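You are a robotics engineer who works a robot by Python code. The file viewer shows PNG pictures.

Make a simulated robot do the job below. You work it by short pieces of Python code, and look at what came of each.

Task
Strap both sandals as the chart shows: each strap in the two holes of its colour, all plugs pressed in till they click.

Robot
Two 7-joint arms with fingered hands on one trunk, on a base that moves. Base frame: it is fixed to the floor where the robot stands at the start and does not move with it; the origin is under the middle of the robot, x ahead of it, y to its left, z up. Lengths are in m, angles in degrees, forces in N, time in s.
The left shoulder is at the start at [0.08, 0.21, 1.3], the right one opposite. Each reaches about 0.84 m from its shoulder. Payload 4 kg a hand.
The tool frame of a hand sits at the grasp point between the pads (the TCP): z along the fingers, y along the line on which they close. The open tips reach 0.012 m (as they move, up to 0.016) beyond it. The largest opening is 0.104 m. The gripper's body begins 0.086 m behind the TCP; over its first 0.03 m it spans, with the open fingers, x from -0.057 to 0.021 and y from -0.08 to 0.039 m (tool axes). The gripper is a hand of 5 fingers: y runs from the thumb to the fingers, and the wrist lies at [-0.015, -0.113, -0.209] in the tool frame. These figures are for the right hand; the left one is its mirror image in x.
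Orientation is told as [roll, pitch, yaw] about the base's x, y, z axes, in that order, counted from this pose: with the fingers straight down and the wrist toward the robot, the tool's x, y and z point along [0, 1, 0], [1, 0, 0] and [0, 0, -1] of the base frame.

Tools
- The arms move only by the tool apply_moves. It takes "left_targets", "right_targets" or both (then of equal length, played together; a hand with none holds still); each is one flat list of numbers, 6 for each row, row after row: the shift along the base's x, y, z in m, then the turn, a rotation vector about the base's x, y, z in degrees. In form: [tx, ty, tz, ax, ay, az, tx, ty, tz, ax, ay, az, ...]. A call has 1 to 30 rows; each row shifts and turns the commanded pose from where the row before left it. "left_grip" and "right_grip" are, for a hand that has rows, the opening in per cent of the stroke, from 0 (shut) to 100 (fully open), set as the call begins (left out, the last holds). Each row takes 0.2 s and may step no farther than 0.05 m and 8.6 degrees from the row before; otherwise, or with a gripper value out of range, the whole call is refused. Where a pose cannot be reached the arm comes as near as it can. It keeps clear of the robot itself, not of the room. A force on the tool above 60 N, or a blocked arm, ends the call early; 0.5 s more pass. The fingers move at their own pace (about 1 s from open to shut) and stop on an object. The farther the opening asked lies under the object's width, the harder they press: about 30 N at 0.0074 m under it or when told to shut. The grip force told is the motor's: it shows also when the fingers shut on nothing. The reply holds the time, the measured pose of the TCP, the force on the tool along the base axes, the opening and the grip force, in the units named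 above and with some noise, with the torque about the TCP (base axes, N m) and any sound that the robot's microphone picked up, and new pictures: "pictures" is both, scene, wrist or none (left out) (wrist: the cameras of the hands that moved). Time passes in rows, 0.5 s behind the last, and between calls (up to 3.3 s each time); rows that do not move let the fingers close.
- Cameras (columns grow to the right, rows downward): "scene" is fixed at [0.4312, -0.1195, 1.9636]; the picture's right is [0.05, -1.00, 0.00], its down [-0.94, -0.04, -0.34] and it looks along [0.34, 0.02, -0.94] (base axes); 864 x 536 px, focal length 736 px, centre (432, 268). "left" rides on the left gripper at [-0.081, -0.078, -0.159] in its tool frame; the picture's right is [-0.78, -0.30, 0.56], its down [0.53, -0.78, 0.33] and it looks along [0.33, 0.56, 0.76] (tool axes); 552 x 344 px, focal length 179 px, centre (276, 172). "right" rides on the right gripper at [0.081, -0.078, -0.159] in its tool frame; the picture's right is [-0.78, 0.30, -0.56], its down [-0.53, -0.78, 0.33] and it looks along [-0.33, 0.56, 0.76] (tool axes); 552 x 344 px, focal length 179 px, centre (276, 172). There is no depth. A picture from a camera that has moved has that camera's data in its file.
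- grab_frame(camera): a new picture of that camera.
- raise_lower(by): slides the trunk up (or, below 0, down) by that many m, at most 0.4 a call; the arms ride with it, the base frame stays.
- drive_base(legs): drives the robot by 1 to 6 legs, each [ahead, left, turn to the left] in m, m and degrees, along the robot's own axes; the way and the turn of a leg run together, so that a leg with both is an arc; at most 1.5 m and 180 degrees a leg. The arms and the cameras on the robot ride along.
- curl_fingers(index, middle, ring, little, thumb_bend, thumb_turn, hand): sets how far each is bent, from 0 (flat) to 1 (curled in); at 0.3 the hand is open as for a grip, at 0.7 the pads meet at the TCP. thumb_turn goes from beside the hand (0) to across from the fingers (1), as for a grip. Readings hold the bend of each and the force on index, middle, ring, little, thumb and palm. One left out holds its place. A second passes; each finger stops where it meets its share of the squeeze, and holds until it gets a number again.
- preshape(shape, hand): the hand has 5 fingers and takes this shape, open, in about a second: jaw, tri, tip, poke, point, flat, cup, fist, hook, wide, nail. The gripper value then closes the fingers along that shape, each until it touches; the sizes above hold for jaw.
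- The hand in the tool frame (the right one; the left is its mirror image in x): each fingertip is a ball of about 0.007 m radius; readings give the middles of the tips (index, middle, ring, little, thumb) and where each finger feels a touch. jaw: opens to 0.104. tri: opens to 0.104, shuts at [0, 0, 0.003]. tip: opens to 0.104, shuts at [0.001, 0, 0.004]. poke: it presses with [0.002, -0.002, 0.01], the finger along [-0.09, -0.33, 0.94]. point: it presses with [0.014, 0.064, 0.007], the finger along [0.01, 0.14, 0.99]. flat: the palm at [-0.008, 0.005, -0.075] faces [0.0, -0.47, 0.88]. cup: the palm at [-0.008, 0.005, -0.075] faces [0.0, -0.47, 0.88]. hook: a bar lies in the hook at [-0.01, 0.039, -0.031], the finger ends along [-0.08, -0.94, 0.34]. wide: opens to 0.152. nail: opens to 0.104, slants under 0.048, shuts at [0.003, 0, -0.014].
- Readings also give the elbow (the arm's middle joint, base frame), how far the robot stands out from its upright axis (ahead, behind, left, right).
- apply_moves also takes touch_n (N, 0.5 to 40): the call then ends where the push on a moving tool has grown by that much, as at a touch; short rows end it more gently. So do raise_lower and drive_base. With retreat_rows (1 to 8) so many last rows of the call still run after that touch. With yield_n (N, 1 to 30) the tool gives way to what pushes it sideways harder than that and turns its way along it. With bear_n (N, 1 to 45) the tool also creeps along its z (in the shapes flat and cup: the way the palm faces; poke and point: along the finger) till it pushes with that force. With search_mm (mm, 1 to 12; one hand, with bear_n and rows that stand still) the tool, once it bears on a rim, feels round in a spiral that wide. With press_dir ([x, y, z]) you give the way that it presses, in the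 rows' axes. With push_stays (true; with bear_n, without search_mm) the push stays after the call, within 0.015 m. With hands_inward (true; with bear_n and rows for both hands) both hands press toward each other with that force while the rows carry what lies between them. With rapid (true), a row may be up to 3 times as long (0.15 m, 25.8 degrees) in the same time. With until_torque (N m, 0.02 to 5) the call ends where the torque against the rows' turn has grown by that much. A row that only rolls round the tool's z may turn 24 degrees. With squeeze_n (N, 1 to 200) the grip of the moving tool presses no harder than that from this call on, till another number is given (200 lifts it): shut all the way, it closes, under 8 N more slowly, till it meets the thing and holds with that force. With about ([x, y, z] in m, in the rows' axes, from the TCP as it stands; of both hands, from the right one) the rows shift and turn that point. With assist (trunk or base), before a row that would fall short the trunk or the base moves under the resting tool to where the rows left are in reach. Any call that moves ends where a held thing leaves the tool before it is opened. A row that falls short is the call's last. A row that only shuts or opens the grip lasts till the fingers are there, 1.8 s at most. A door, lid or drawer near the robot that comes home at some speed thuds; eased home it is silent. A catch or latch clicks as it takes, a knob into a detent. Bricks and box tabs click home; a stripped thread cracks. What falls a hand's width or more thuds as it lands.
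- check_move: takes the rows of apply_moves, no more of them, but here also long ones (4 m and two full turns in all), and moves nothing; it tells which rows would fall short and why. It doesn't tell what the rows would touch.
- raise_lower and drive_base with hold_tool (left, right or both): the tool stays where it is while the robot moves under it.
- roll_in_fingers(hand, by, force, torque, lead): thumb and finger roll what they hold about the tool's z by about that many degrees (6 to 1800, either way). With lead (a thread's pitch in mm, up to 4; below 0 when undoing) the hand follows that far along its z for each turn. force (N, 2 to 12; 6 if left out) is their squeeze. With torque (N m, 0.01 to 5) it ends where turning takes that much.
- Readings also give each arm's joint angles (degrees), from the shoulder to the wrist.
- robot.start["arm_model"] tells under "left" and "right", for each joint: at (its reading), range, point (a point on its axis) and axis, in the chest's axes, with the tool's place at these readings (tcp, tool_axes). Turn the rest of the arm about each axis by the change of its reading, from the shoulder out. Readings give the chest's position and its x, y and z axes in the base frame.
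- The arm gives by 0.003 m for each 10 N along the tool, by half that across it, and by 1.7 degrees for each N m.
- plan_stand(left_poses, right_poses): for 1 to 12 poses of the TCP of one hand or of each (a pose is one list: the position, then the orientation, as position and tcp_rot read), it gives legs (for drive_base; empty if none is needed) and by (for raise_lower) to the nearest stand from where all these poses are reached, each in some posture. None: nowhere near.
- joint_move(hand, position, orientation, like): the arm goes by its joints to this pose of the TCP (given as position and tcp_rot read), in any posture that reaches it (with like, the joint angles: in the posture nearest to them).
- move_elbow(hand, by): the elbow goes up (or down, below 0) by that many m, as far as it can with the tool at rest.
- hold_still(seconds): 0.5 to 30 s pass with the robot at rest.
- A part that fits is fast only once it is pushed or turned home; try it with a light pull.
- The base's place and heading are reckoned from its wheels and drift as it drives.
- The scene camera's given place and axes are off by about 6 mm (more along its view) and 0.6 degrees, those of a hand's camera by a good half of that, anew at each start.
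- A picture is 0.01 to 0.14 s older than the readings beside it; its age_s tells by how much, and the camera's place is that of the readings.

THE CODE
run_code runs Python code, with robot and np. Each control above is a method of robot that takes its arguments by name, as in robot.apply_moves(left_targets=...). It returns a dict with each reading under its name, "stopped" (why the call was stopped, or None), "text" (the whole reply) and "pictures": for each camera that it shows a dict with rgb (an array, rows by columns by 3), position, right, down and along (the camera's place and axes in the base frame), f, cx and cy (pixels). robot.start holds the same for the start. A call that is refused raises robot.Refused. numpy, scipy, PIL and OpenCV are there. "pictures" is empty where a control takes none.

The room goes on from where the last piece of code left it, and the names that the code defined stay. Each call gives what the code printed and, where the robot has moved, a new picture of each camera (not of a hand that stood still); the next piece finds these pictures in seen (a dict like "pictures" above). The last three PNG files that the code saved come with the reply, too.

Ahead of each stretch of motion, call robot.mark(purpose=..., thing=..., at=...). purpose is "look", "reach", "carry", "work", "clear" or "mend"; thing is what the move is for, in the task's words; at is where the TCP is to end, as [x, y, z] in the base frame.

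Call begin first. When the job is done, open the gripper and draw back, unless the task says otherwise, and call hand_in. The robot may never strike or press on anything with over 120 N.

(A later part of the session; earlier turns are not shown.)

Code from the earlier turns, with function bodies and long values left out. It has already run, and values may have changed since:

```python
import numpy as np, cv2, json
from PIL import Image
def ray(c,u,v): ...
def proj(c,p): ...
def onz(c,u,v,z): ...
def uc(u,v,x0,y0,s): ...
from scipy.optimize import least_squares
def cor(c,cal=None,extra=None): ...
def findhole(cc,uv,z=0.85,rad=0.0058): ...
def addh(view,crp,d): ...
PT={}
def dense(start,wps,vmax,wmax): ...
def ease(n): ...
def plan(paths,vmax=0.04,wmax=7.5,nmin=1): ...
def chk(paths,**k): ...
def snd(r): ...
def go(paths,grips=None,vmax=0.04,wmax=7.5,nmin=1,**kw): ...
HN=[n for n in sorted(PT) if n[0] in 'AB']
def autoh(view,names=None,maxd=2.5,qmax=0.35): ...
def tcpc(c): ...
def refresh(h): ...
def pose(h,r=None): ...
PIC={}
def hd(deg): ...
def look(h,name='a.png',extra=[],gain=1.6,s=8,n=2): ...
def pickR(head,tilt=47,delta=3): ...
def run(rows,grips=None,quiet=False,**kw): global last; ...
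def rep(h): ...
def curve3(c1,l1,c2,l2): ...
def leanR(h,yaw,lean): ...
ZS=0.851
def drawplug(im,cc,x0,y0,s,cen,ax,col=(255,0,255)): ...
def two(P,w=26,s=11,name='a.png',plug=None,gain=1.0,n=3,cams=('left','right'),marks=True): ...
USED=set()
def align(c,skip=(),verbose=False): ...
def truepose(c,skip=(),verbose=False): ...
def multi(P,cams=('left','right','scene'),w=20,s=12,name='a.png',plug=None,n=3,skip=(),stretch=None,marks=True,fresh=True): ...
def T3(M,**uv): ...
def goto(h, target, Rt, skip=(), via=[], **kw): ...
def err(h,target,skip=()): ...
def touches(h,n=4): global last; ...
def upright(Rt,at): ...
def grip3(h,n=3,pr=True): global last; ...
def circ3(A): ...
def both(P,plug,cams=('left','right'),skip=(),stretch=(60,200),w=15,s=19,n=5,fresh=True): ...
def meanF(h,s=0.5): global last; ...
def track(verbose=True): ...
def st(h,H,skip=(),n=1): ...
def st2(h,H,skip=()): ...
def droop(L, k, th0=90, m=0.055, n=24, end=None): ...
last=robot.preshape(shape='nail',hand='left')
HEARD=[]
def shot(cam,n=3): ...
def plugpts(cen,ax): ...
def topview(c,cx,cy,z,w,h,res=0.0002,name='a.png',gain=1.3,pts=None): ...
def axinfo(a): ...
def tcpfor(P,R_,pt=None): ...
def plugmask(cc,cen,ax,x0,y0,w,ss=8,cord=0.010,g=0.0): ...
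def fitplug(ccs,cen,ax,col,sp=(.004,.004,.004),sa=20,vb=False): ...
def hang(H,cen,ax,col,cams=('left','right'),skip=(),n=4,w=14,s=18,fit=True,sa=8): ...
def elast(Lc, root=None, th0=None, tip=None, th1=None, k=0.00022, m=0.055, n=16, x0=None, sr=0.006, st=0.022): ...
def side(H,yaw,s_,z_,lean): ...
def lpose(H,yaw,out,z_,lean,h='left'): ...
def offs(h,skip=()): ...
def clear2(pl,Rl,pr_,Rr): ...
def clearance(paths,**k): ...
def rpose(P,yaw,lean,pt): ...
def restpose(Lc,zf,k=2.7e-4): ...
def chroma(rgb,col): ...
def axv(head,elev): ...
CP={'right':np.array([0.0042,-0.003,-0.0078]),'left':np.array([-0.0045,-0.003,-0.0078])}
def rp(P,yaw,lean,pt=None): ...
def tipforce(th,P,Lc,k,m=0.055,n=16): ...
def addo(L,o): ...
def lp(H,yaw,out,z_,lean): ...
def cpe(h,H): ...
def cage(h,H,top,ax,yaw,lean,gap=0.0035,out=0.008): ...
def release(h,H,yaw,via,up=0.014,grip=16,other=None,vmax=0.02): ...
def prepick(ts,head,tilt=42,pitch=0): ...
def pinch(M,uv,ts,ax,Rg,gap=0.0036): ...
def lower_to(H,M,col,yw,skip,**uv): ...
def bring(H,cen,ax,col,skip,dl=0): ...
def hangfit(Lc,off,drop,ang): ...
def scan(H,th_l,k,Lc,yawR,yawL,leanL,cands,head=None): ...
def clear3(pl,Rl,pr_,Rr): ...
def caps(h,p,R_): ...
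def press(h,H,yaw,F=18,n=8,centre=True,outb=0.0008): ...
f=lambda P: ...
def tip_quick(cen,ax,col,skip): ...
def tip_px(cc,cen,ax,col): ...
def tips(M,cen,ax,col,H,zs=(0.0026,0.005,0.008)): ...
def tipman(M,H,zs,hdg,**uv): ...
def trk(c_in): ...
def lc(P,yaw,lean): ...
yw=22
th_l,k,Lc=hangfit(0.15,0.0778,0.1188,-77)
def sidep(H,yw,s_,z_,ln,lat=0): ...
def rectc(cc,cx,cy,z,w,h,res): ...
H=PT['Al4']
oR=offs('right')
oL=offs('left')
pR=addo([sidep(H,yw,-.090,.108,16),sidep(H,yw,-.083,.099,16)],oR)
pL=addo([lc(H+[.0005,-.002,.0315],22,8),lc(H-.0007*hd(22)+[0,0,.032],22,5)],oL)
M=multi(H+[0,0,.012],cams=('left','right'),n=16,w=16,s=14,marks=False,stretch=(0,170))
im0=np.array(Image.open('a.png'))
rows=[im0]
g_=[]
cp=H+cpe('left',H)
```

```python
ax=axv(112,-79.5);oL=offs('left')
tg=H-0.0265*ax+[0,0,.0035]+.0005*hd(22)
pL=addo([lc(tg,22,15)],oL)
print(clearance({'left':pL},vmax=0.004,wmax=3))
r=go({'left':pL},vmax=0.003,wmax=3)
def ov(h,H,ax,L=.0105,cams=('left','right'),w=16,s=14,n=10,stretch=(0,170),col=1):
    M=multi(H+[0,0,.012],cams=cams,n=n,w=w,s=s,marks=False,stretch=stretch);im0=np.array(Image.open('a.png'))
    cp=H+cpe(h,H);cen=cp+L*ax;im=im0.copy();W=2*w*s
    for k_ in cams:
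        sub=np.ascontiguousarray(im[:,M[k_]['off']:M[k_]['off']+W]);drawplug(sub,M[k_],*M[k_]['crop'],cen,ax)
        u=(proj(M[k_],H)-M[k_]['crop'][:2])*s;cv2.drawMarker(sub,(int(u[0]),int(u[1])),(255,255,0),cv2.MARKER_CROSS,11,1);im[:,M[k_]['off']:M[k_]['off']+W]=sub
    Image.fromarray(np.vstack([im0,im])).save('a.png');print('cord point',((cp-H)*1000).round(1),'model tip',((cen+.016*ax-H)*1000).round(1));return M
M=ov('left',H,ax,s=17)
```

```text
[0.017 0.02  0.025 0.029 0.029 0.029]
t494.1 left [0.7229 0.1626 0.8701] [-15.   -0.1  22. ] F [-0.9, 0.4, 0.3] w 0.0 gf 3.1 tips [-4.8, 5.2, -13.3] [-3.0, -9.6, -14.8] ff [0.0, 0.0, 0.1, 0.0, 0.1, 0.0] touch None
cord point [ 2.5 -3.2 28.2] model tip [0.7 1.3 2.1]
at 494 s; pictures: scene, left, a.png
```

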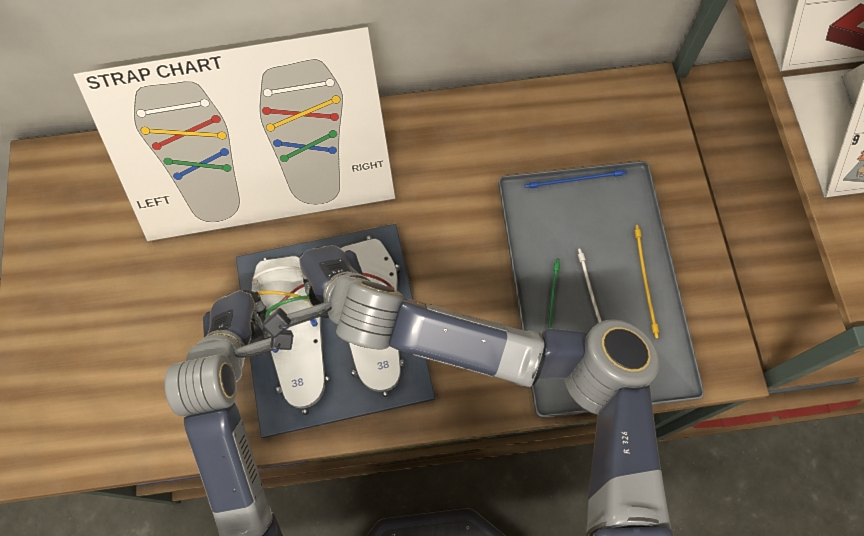

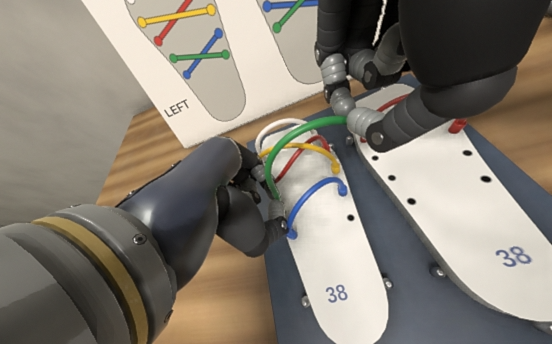

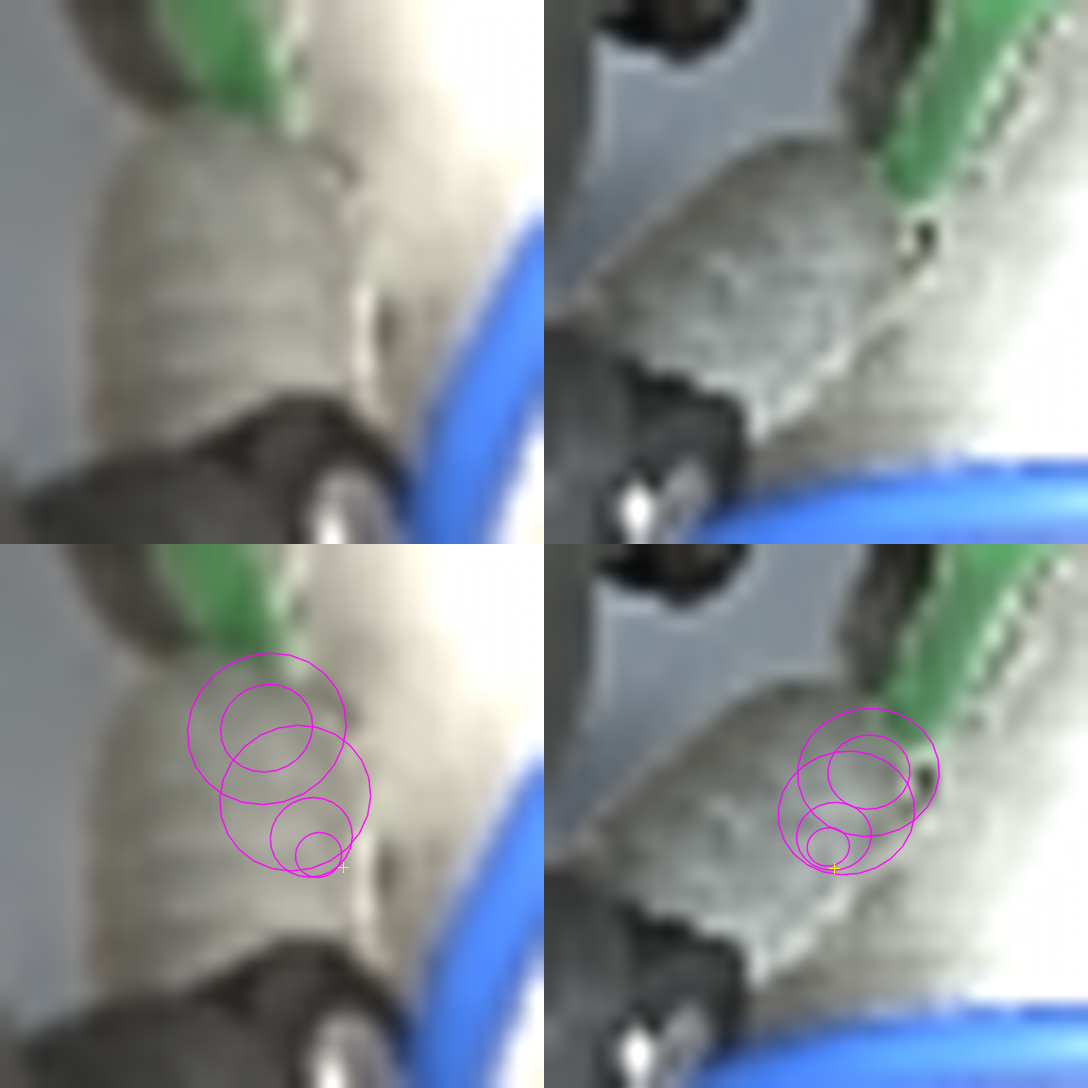

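```python
r=run({'left':[[-.0002,-.0012,0,0,0,0],[-.0001,-.0009,-.0006,0,0,0],[0,0,-.0016,0,0,0],[0,0,-.0016,0,0,0],[0,0,-.0014,0,0,0]]},touch_n=1.5)
M=ov('left',H,ax,s=17)
```

```text
t495.5 left [0.7221 0.1581 0.87  ] [-15.   -0.1  21.9] F [0.0, 1.3, 1.0] w 0.0 gf 2.7 tips [-4.8, 5.2, -13.3] [-3.0, -9.6, -14.8] ff [0.0, 0.0, 0.1, 0.1, 0.0, 0.0] touch None
   >> stopped in row 4 (left hand): the force on the tool changed by as much as was asked; the commanded pose now li {}
cord point [ 2.  -5.3 28. ] model tip [ 0.2 -0.8  1.9]
at 495 s; pictures: scene, a.png
```

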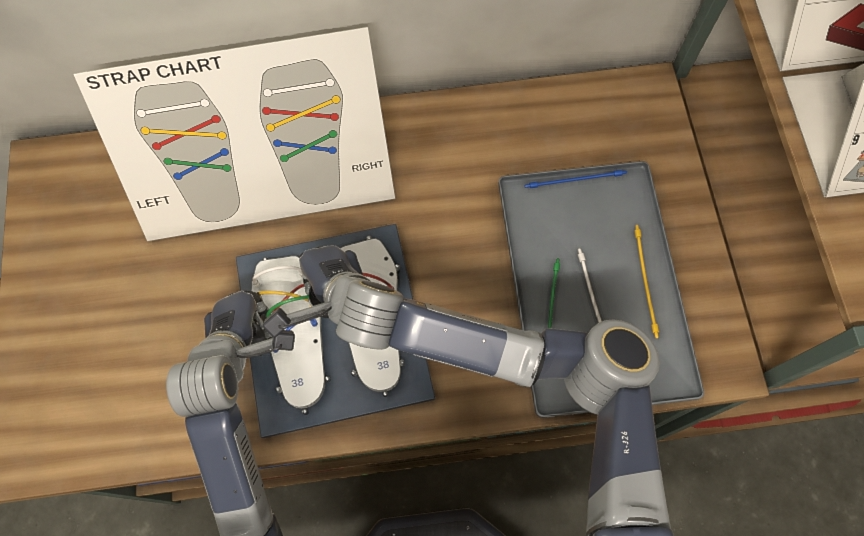

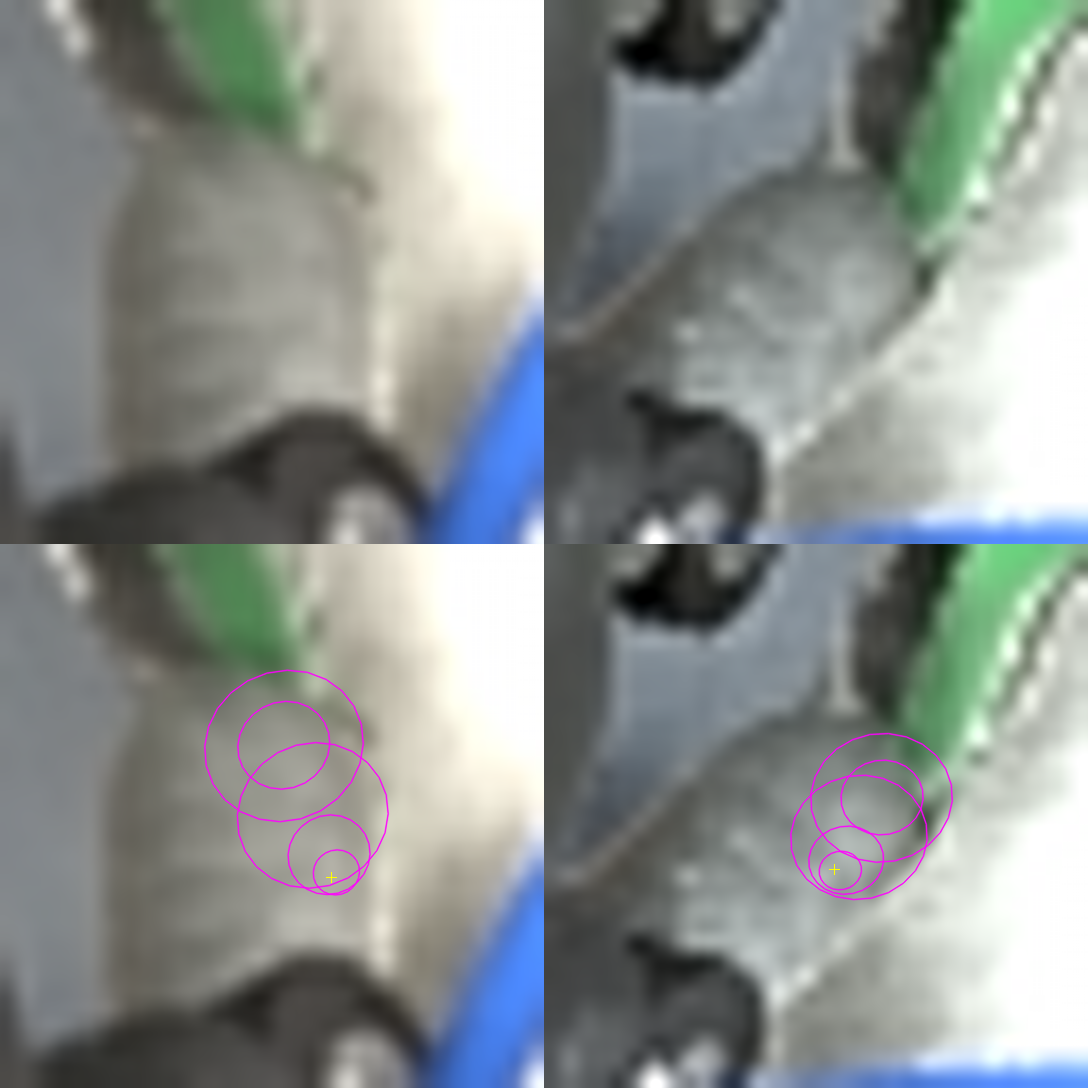

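```python
oL=offs('left')
pL=addo([lc(H+[.0015,-.0035,.0268],22,14),lc(H+[-.0003,.0006,.0268],22,7)],oL)
robot.mark(purpose='work',thing='green strap plug (left sandal): stand upright and press in',at=pL[-1][0].tolist())
r=go({'left':pL},vmax=0.002,wmax=2.5)
M=ov('left',H,axv(112,-90),L=.012,s=17)
```

```text
t497.0 left [0.7209 0.166  0.8717] [-7.1  0.1 22. ] F [1.1, 0.2, 1.8] w 0.0 gf 3.4 tips [-5.3, 5.2, -12.6] [-3.0, -9.6, -14.8] ff [0.0, 0.1, 0.1, 0.0, 0.0, 0.0] touch None
cord point [ 1.6  0.3 27.9] model tip [ 1.6  0.3 -0.1]
at 497 s; pictures: scene, left, a.png
```

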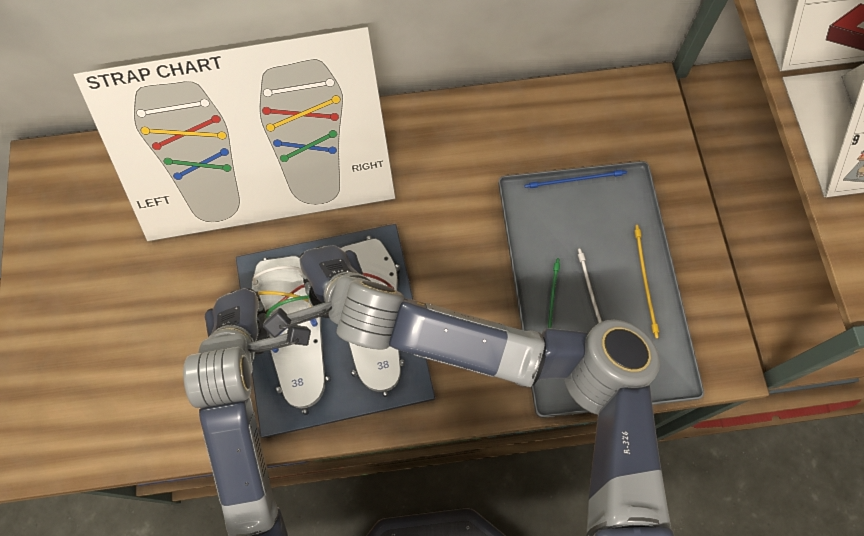

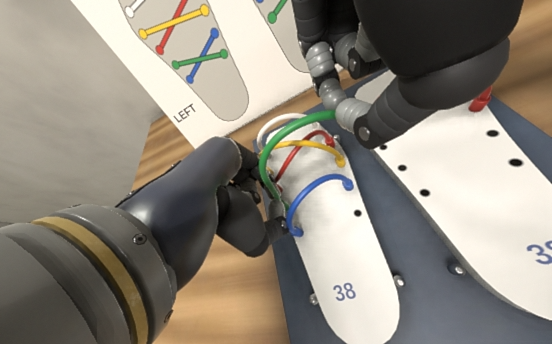

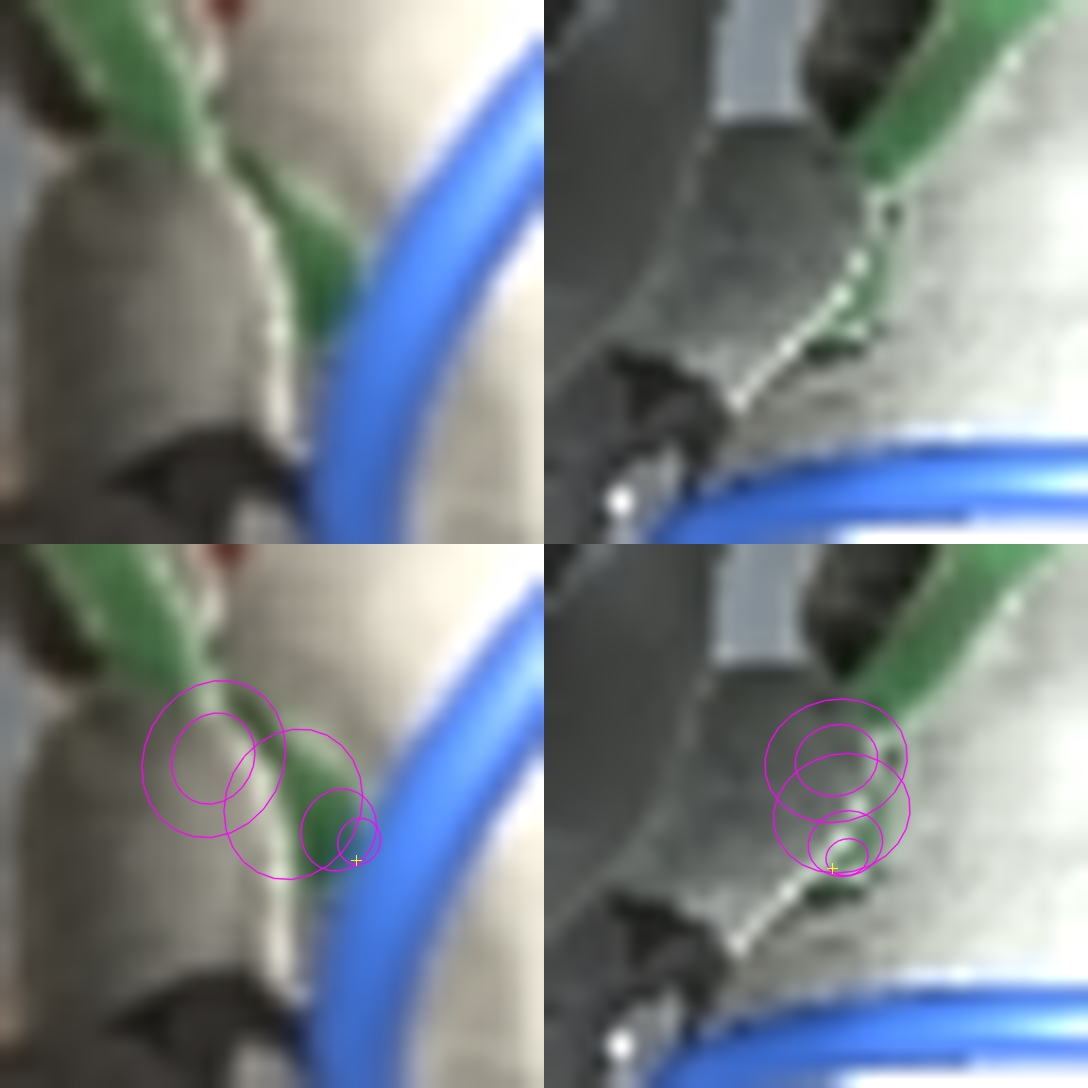

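```python
r=run({'left':[[-.001,0,-.0008,0,0,0]]+[[0]*6]*8},bear_n=18,press_dir=[0,0,-1]);print(cpe('left',H)*1000,last['left_contact_force'])
M=ov('left',H,axv(112,-90),L=.008,s=14,n=4)
```

```text
t499.0 left [0.7209 0.1645 0.862 ] [-7.3 -0.9 22.1] F [0.03, -0.01, 12.47] w 0.0004 gf 2.9 tips [-5.6, 3.9, -14.4] [-3.4, -10.3, -16.3] ff [0.1, 0.0, 0.1, 0.0, 0.0, 0.0] touch None
[ 0.7542 -1.0836 17.979 ] [0.4, -1.5, 18.1]
cord point [ 0.8 -1.3 17.6] model tip [ 0.8 -1.3 -6.4]
at 504 s; pictures: scene, left, a.png
```

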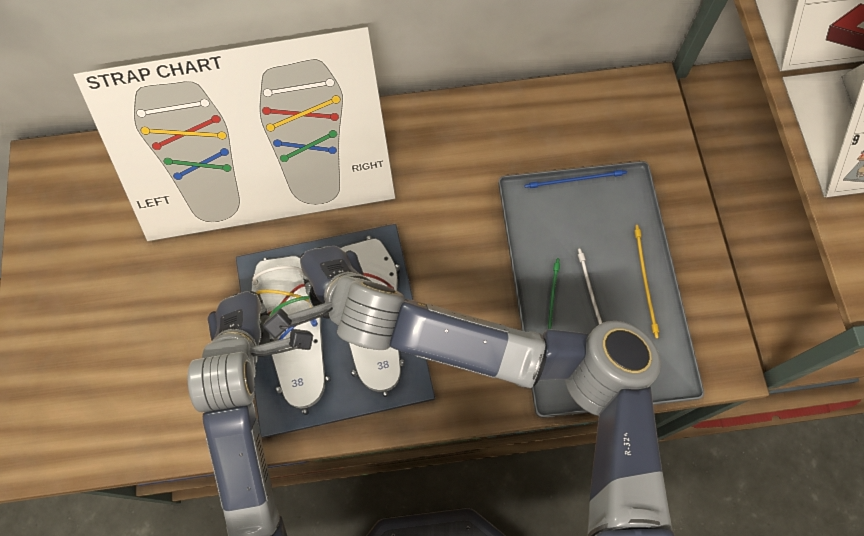

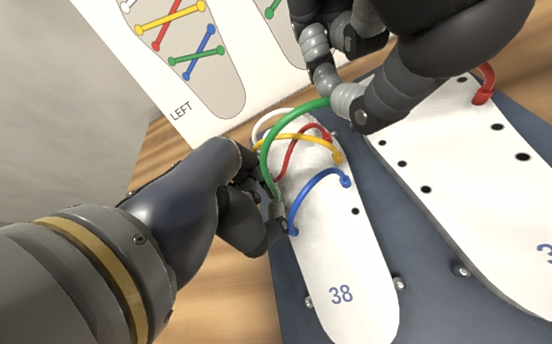

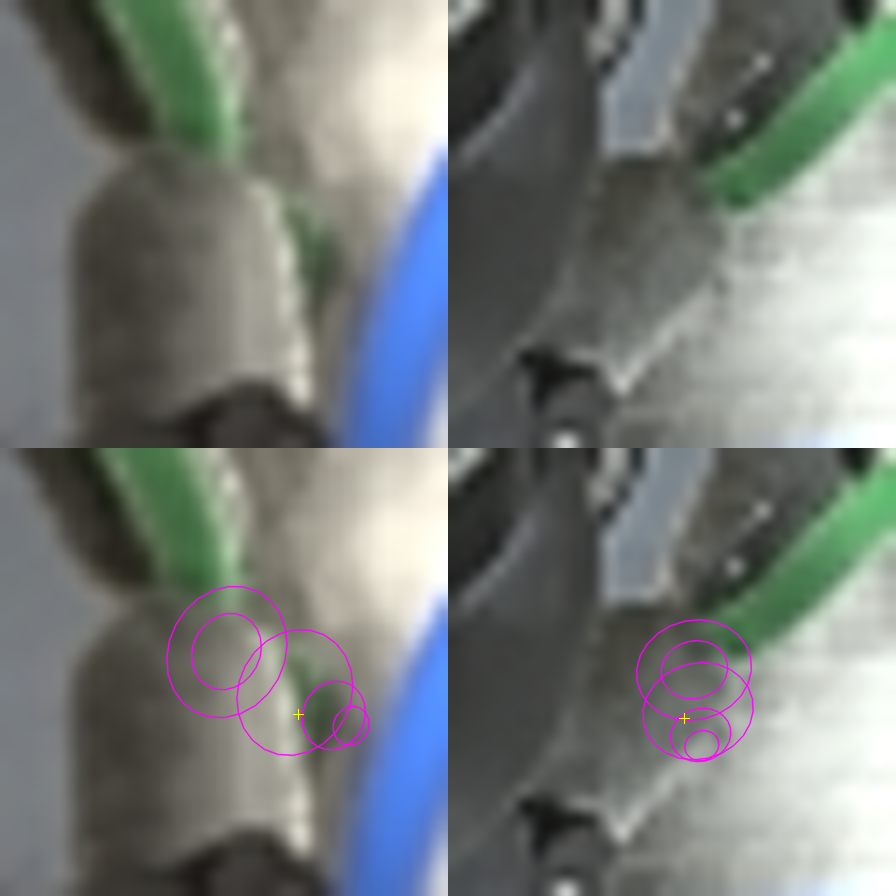

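```python
M=multi(H+[0,0,.008],cams=('left','right'),n=12,w=12,s=18,marks=False,stretch=(0,170));im0=np.array(Image.open('a.png'));rows=[im0]
for dz in (0,.004):
    im=im0.copy()
    for k_ in ('left','right'):
        sub=np.ascontiguousarray(im[:,M[k_]['off']:M[k_]['off']+432]);drawplug(sub,M[k_],*M[k_]['crop'],H+[0,0,.006+dz],axv(0,-90));im[:,M[k_]['off']:M[k_]['off']+432]=sub
    rows.append(im)
Image.fromarray(np.vstack(rows)).save('a.png')
F=[];
for i in range(8):
    g=robot.grab_frame(camera='scene');F.append(g.get('left_contact_force'))
print(F,g.get('t'),HEARD[-3:])
cc=M['left'];u,mx,dia,q=findhole(cc,proj(cc,PT['Ar5']),ZS);print((onz(cc,*u,ZS)-PT['Ar5'])*1000)
print({k:v for k,v in g.items() if k.startswith('left')})
```

```text
[None, None, None, None, None, None, None, None] None []
[ 0.0276 -0.0443  0.    ]
{}
at 510 s; pictures: a.png
```

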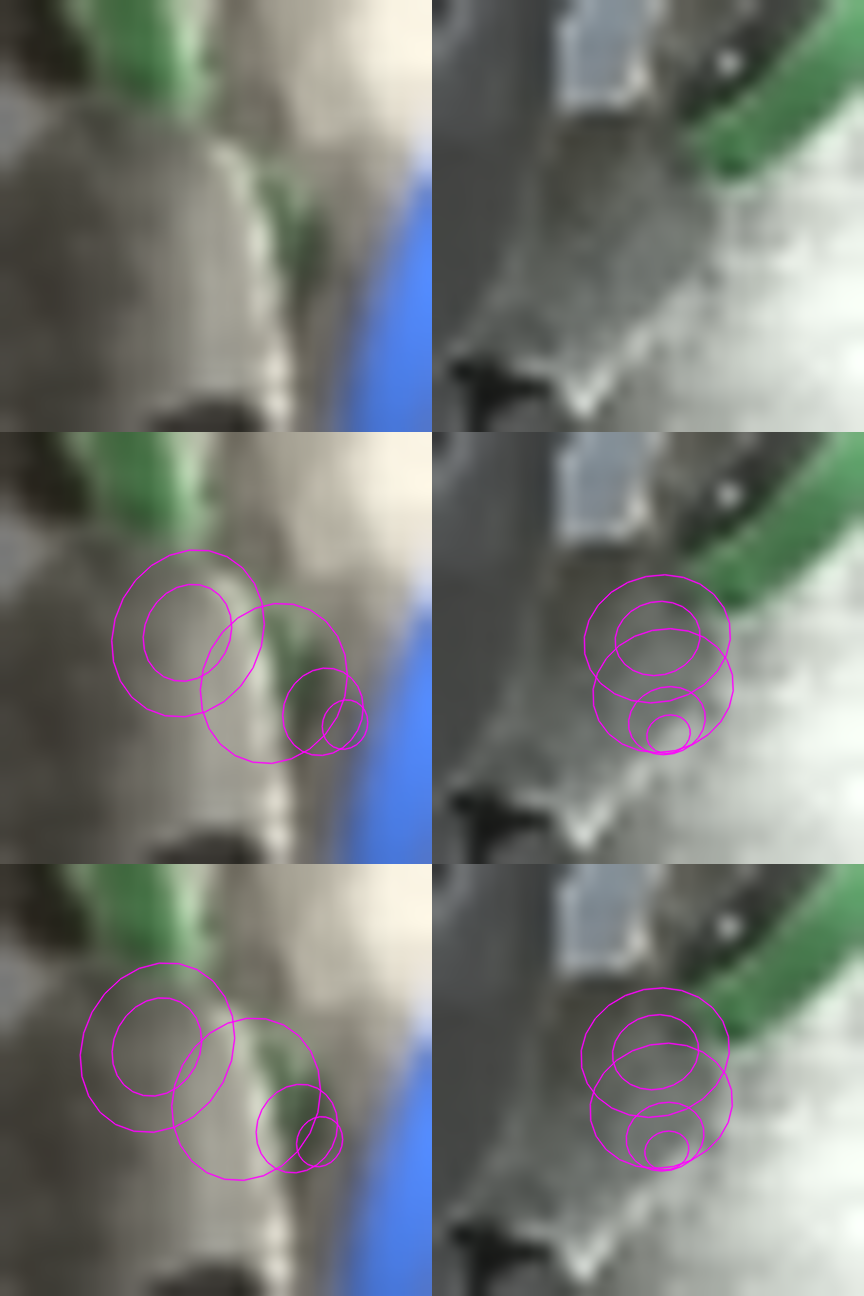

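```python
g=robot.hold_still(seconds=0.8);print(g['text'][:1500])
```

```text
t: 510.9
left_position: [0.7206, 0.1642, 0.8615]
left_tcp_rot: [-7.4, -0.9, 22.0]
left_contact_force: [0.8, -1.0, 16.2]
left_mean force: [-0.07, -0.56, 15.81]
left_ft_torque: [-0.01, -0.14, 0.0]
left_gripper_width: 0.0003
left_gripper_force: 3.1
left_shape: nail
left_bend: [0.76, 0.97, 0.99, 0.99, 0.5, 1.0]
left_finger forces: [0.0, 0.1, 0.1, 0.0, 0.1, 0.0]
left_fingertips: [[-0.0056, 0.0039, -0.0144], [0.0088, -0.0036, -0.0529], [0.0249, -0.0071, -0.0613], [0.0355, -0.007, -0.0661], [-0.0034, -0.0103, -0.0163]]
left_joint angles: [-1.1, 19.2, 3.6, 103.4, -1.0, -84.1, 11.4]
left_elbow: [0.3641, 0.107, 0.8862]
right_position: [0.7511, 0.0855, 0.9402]
right_tcp_rot: [15.8, -0.1, 21.6]
right_contact_force: [-0.6, 0.8, -0.4]
right_mean force: [0.1, -0.27, -0.02]
right_ft_torque: [-0.02, 0.0, 0.04]
right_gripper_width: 0.0002
right_gripper_force: 2.9
right_shape: nail
right_bend: [0.76, 0.97, 0.99, 1.0, 0.5, 1.0]
right_finger forces: [0.0, 0.1, 0.0, 0.0, 1.4, 0.0]
right_fingertips: [[0.0038, 0.0054, -0.0128], [-0.0074, -0.0041, -0.0544], [-0.0254, -0.0071, -0.0605], [-0.0367, -0.0073, -0.0669], [0.0011, -0.0099, -0.0137]]
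right_touch: [-, -, -, -, [-0.0007, -0.0048, -0.0063]]
right_joint angles: [5.3, 71.1, -74.7, 79.8, 43.1, -69.5, 65.7]
right_elbow: [0.6348, -0.3151, 1.0742]
trunk travel left (down, up): [-0.552, 0.288]
robot x, y, heading: [0.2372, -0.1258, 10.0]
stands out: [0.592, 0.27, 0.279, 0.322]
chest position: [0.2409, -0.1284, 1.1757]
chest axes: [[0.9848, 0.1738, -0.0
at 511 s; pictures: scene
```

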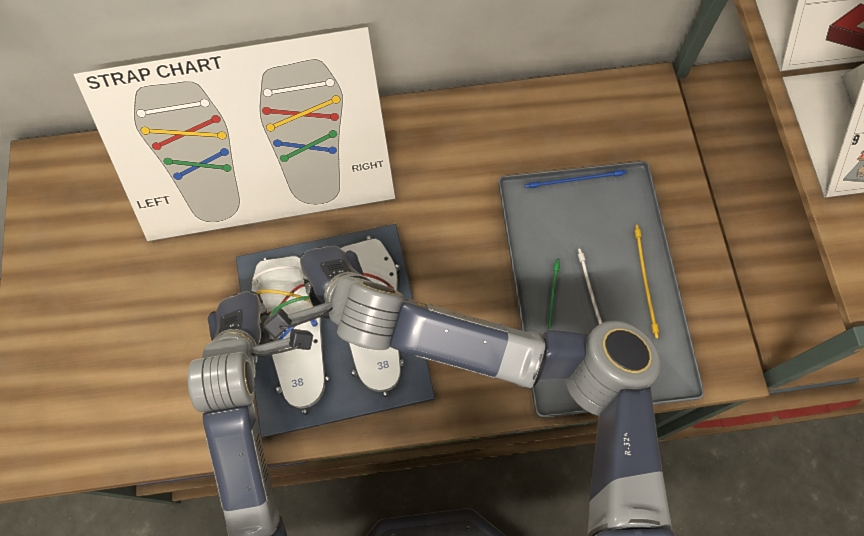

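```python
p,Rc=pose('left');ab=(Rc@CP['left']).tolist()
r=run({'left':[[0,0,0,0,0,2.5]]*3+[[0]*6]*4},bear_n=26,press_dir=[0,0,-1],about=ab);print(cpe('left',H)*1000,last['left_contact_force'],last['left_ft_torque'])
```

```text
t512.4 left [0.7217 0.166  0.8594] [-7.6 -1.3 29.6] F [-1.4, -0.06, 25.32] w 0.0018 gf 3.0 tips [-5.6, 3.9, -14.4] [-3.0, -10.6, -15.2] ff [0.0, 0.0, 0.0, 0.0, 0.1, 0.1] touch None
   >>  {'heard': 'snap'}
[ 1.2619 -0.8504 15.8331] [-2.5, 0.6, 26.2] [-0.05, -0.15, -0.2]
at 512 s; pictures: scene, left
```

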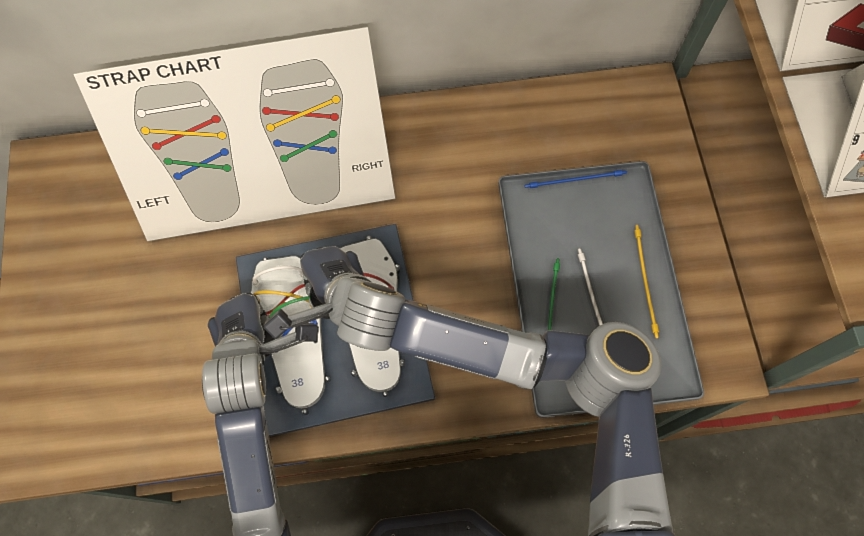

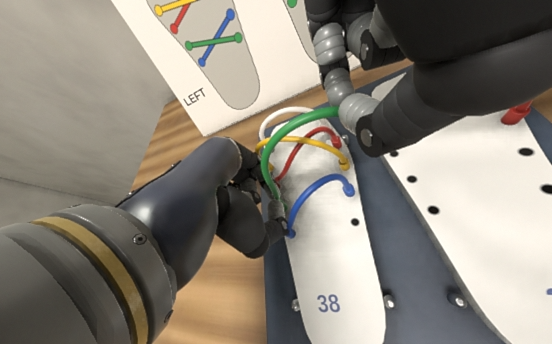

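```python
via=[lp(H,26,.06,.045,20),lp(H,22,.115,.035,31)]
pl=release('left',H,29,via,up=0.016)
robot.mark(purpose='clear',thing='green strap plug (left sandal)',at=pl[-1][0].tolist())
r=go({'left':pl},grips={'left':16},vmax=0.02)
Image.fromarray(np.clip(PIC['left']['rgb'],0,255).astype(np.uint8)).resize((1104,688),Image.BICUBIC).save('left.png')
c,_=shot('scene',6);cc=cor(c);u,mx,dia,q=findhole(cc,proj(cc,PT['Ar5']),ZS);dA=onz(cc,*u,ZS)-PT['Ar5'];print(dA*1000,mx,dia,q)
cc=align(PIC['left'],('Ar5',));u,mx,dia,q=findhole(cc,proj(cc,PT['Ar5']),ZS);print((onz(cc,*u,ZS)-PT['Ar5'])*1000,mx,dia,q)
```

```text
pull: cord point-H [ 0.  -0.6 20. ] F [0.5, -0.1, 4.5]
t515.1 left [0.6789 0.2703 0.876 ] [-31.3   0.6  22. ] F [1.2, -0.2, 0.5] w 0.0174 gf 0.1 tips [-2.6, 16.2, -13.6] [-1.5, -15.6, -15.5] ff [0.0, 0.1, 0.0, 0.0, 0.1, 0.0] touch None
[0.0492 0.0946 0.    ] 205.20868 0.005937408516756685 0.024710758
[0.0356 0.1209 0.    ] 226.70067 0.005883553358514498 0.046595775
at 515 s; pictures: scene, left, left.png
```

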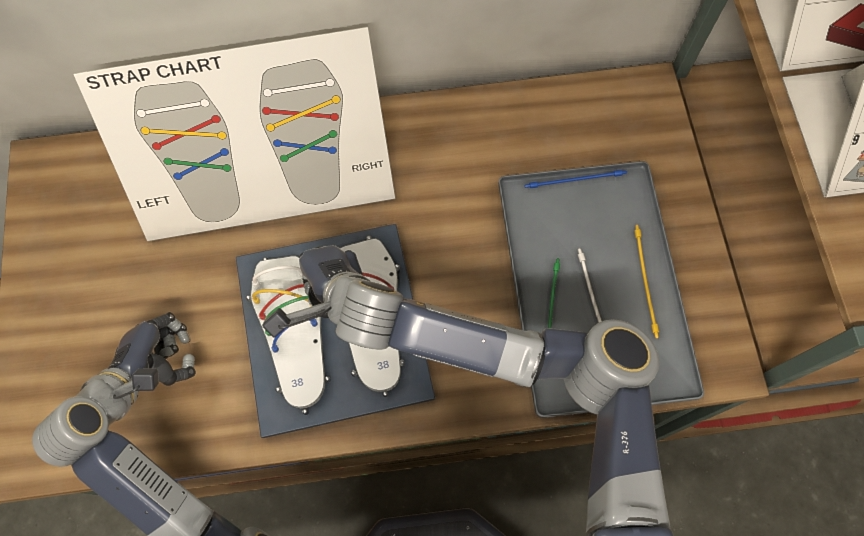

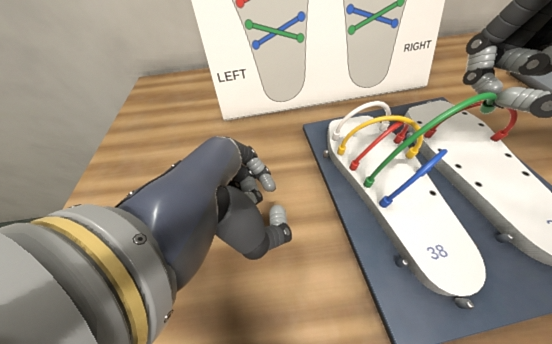

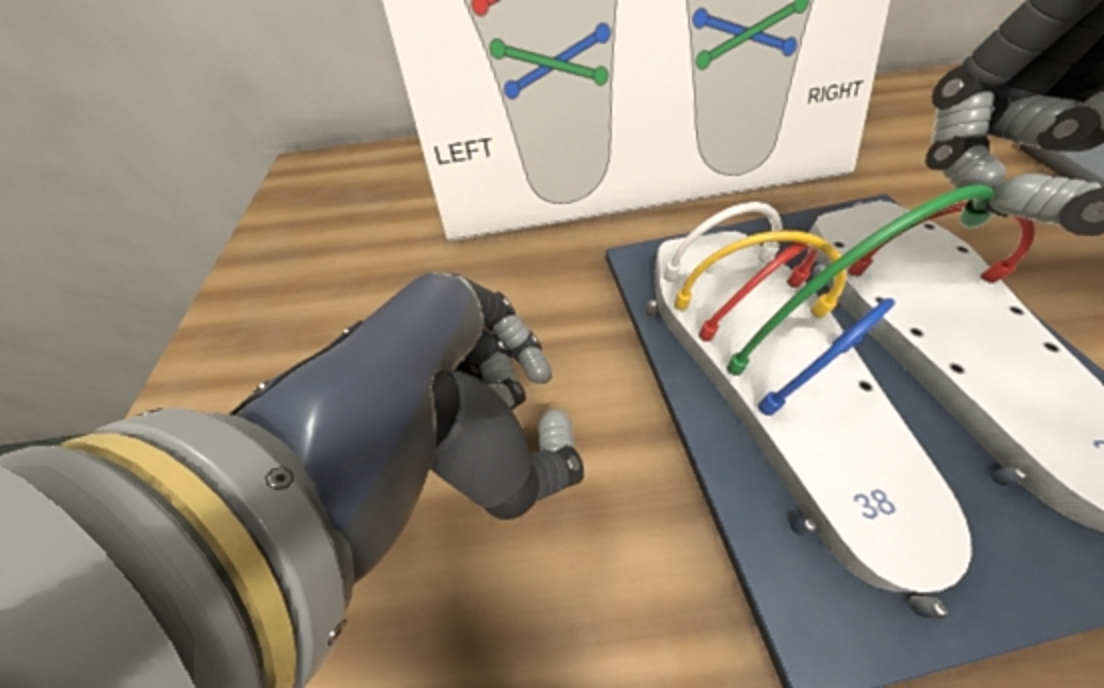

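```python
H2=PT['Ar5'];oR=offs('right')
y2=-10
pR=addo([rp(H2+[.018,-.002,.088],8,24),rp(H2+.006*hd(y2+90)+[0.002,0,.062],-5,34),rp(H2+.009*hd(y2+90)+[0,0,.035],y2,40)],oR)
chk({'right':pR},vmax=0.015,wmax=5)
robot.mark(purpose='carry',thing='green strap: second plug to hole (left sandal)',at=pR[-1][0].tolist())
r=go({'right':pR},vmax=0.015,wmax=5)
M=multi(H2+[0,0,.016],cams=('left','right'),n=8,w=22,s=13,marks=False,stretch=(0,200),skip=('Ar5',));print(cpe('right',H2)*1000)
```

```text
right 10 rows; model err 0.0 q end [  1.  38. -65.  90.  -4. -70. 105.] elbow [ 0.54 -0.31  0.94]
every row is in reach
right fingertips at the last pose, as now bent (base frame): [[0.718, 0.094, 0.889], [0.703, 0.062, 0.912], [0.698, 0.044, 0.907], [0.695, 0.032, 0.905], [0.703, 0.095, 0.888]]
t517.6 right [0.7154 0.1009 0.8788] [ 40.1   0.1 -10. ] F [0.6, -0.2, -0.5] w 0.0002 gf 2.8 tips [3.8, 5.4, -12.8] [1.1, -9.9, -13.7] ff [0.1, 0.0, 0.0, 0.0, 1.2, 0.0] touch [None, None, None, None, [-1.7, -5.2, -6.0]]
[ 2.7137  9.1976 36.0948]
at 518 s; pictures: scene, right, a.png
```

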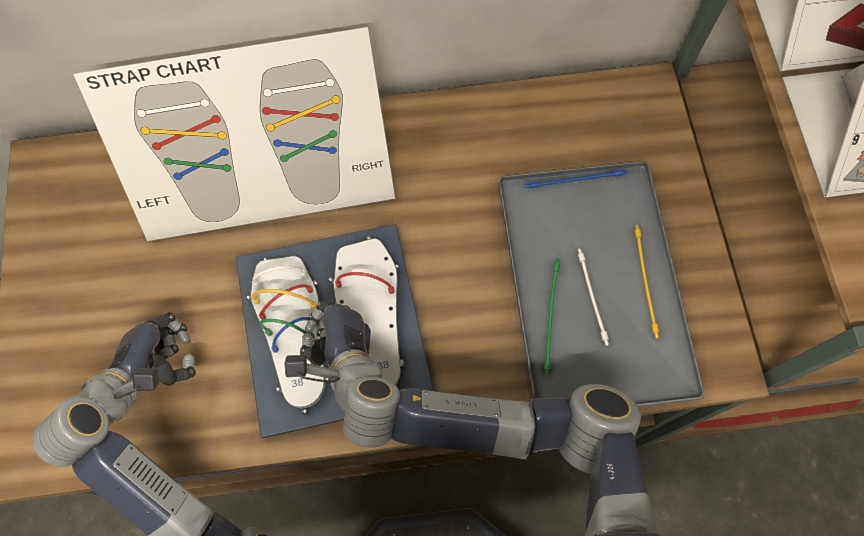

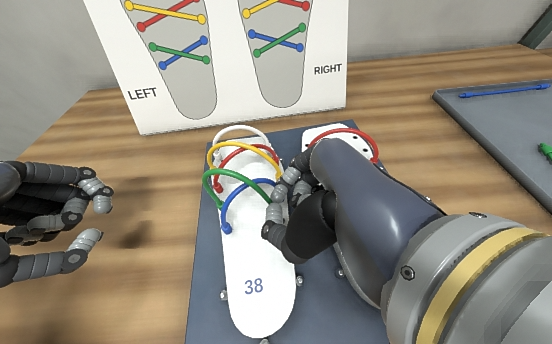

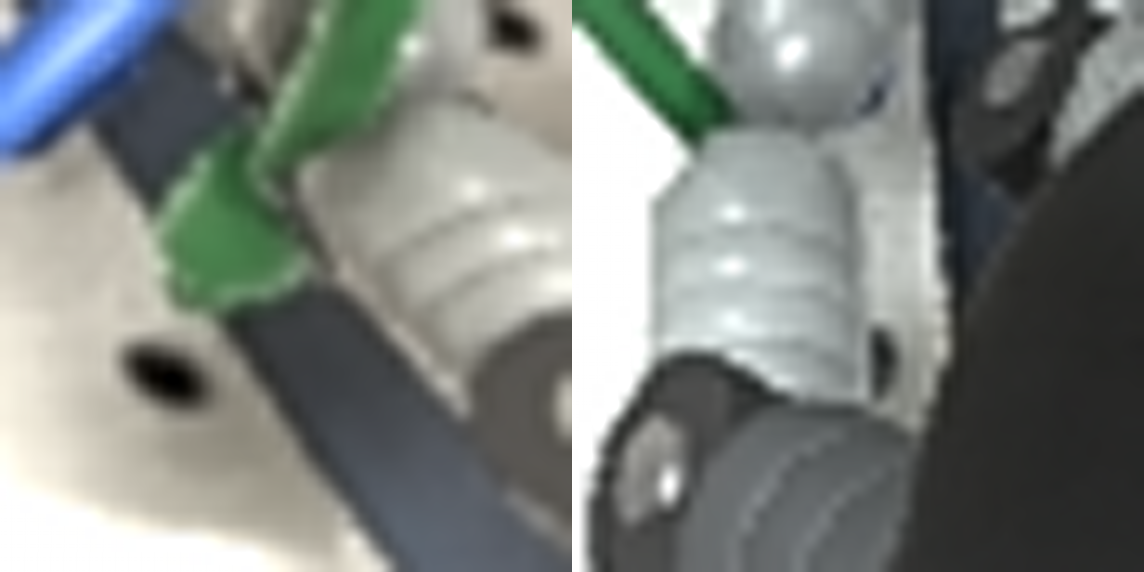

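```python
def fitheld(cp,ccs,ax0,col,gap=.004,so=.0012,sg=.0015,sa=25,vb=True):
    a0=np.array(ax0,float);u=np.cross(a0,[0.02,0.01,1.0]) if abs(a0[2])<.9 else np.cross(a0,[1.,0,0]);u/=np.linalg.norm(u);v=np.cross(a0,u);nc=len(ccs)
    def un(x):
        a=a0+np.tan(np.radians(sa))*(x[3]*u+x[4]*v);a/=np.linalg.norm(a);return cp+x[:3]*so+(.006+gap+x[5]*sg)*a,a
    x=np.zeros(6+nc)
    for blur in [2.0,0.8,0.3]:
        cen,ax=un(x);W=[]
        for cc in ccs:
            d=(cen-cc['position'])@cc['along'];w=int(cc['f']*0.024/d*1.3)+4;uv=proj(cc,cen+0.002*ax);x0,y0=int(uv[0])-w,int(uv[1])-w
            im=cv2.copyMakeBorder(np.asarray(cc['rgb'],np.float32),80,80,80,80,cv2.BORDER_REPLICATE)[y0+80:y0+80+2*w,x0+80:x0+80+2*w]
            ob=chroma(im,col);m=plugmask(cc,cen+.002*ax,ax,x0,y0,2*w,cord=0.0001)
            k=max(2,int(cc['f']*0.004/d))*2+1
            wt=(cv2.dilate((m>.3).astype(np.uint8),cv2.getStructuringElement(cv2.MORPH_ELLIPSE,(k,k)))>0).astype(np.float32)
            yy,xx=np.mgrid[:2*w,:2*w]+.5;t0=proj(cc,cen-.006*ax)-[x0,y0];t1=proj(cc,cen+.016*ax)-[x0,y0];dd=(t1-t0)/np.linalg.norm(t1-t0)
            wt*=((xx-t0[0])*dd[0]+(yy-t0[1])*dd[1]>-1)
            W.append((cc,x0,y0,2*w,ob,wt))
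        def res(x):
            cen,ax=un(x)
            return np.concatenate([(cv2.GaussianBlur(plugmask(cc,cen,ax,x0,y0,w,cord=.012,g=-.0003+.0003*x[6+i])-ob,(0,0),blur)*wt).ravel()/.25 for i,(cc,x0,y0,w,ob,wt) in enumerate(W)]+[x])
        def jac(x):
            J=[]
            for i in range(len(x)):
                e=np.zeros(len(x));e[i]=.3 if i<3 or i>4 else 2.5/sa;J.append((res(x+e)-res(x-e))/(2*e[i]))
            return np.array(J).T
        x=least_squares(res,x,jac,max_nfev=20).x
    if vb:print('off',(x[:3]*so*1e3).round(1),'gap',round((gap+x[5]*sg)*1e3,1),'cost',(res(x)**2).sum().round(0))
    return un(x)
def held(h,H,ax0,col,cams,show=('left','right'),skip=(),w=16,s=17,n=10,stretch=(0,200),**k):
    M=multi(H+[0,0,.012],cams=show,n=n,w=w,s=s,marks=False,skip=skip);cp=H+cpe(h,H)
    cen,ax=fitheld(cp,[M[c_] for c_ in cams],ax0,col,**k)
    print('cord point',((cp-H)*1000).round(1),axinfo(ax),'tip-H',((cen+.016*ax-H)*1000).round(1),'top',((cen-.006*ax-H)*1000).round(1))
    M=both(H+[0,0,.012],(cen,ax),cams=show,skip=skip,stretch=stretch,w=w,s=s,fresh=False)
    return cen,ax,M
cen,ax,M=held('right',H2,axv(-100,-62),'green',('left',),skip=('Ar5',),w=18,s=15)
```

```text
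off [-1.5  4.4 -5.1] gap 7.2 cost 90.0
cord point [ 2.7  9.2 36.1] heading -81 elev -58 tip-H [ 3.7 -1.9  6.4] top [ 1.8  9.8 24.9]
at 518 s; pictures: a.png
```

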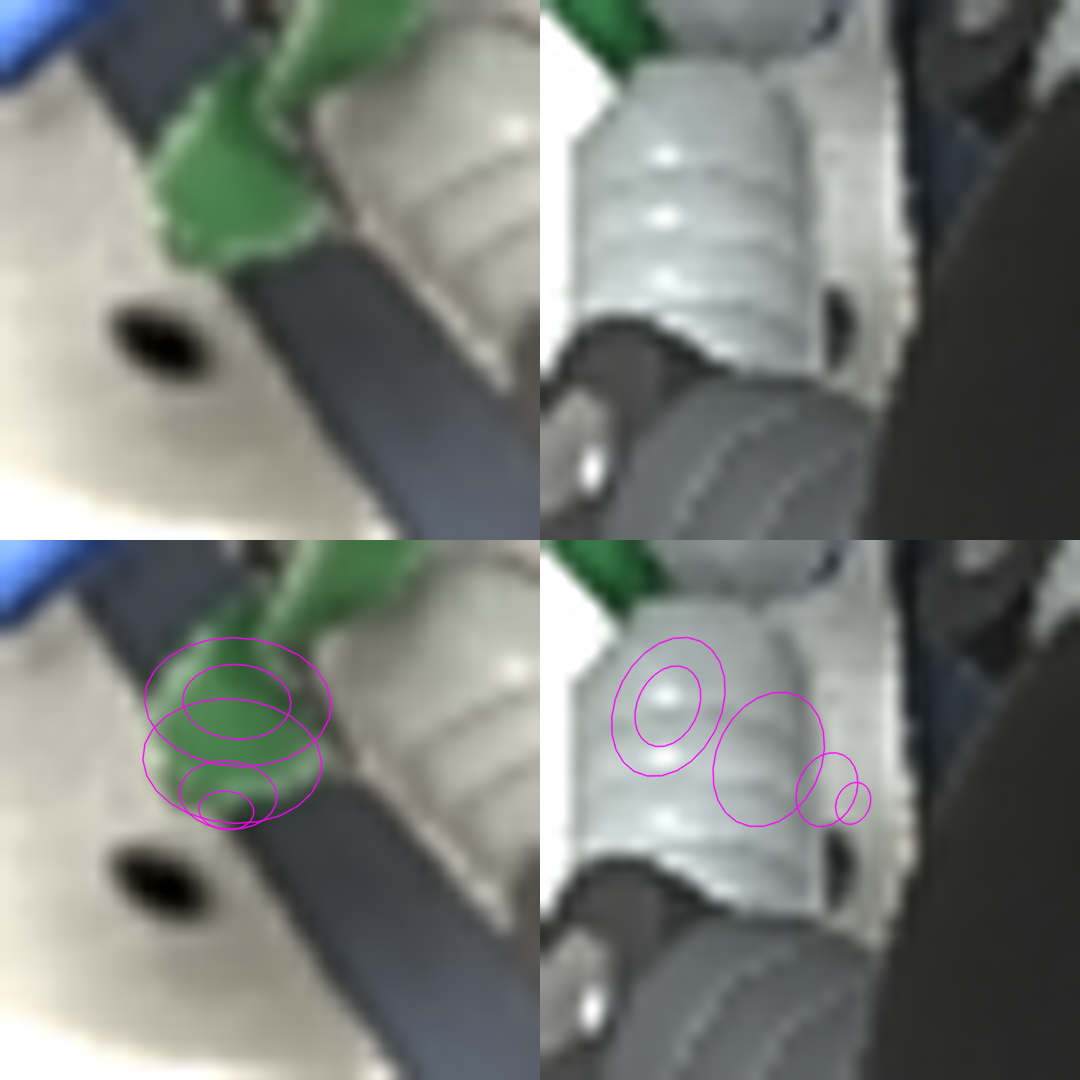

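```python
def tipray(M,k_,uv,cp,H,Ls=(.025,.0265,.028),other=None):
    cc=M[k_];o,d=ray(cc,*uc(uv[0]-cc['off'],uv[1],*cc['crop']));out=[]
    for L in Ls:
        b=(cp-o)@d;c_=b*b-((cp-o)@(cp-o)-L*L)
        tip=o+(b+np.sqrt(max(c_,0)))*d;ax=(tip-cp)/np.linalg.norm(tip-cp);out.append((tip,ax))
        print(L,'tip-H',((tip-H)*1000).round(1),axinfo(ax),'' if other is None else ((proj(M[other],tip)-M[other]['crop'][:2])*M[other]['crop'][2]+[M[other]['off'],0]).round())
    return out
cp=H2+cpe('right',H2)
for k_ in ('left','right'):print(k_,((proj(M[k_],cp)-M[k_]['crop'][:2])*15+[M[k_]['off'],0]).round())
o_=tipray(M,'left',(192,268),cp,H2,other='right')
tip,ax=o_[1];M=both(H2+[0,0,.016],(tip-.016*ax,ax),skip=('Ar5',),stretch=(0,200),w=18,s=15,fresh=False)
```

```text
left [351.  69.]
right [663.  84.]
0.025 tip-H [ 0.5  5.  11.6] heading -118 elev -79 [746. 266.]
0.0265 tip-H [ 1.2  3.8 10.2] heading -105 elev -78 [764. 264.]
0.028 tip-H [2.  2.7 8.9] heading -97 elev -77 [780. 263.]
at 518 s; pictures: a.png
```

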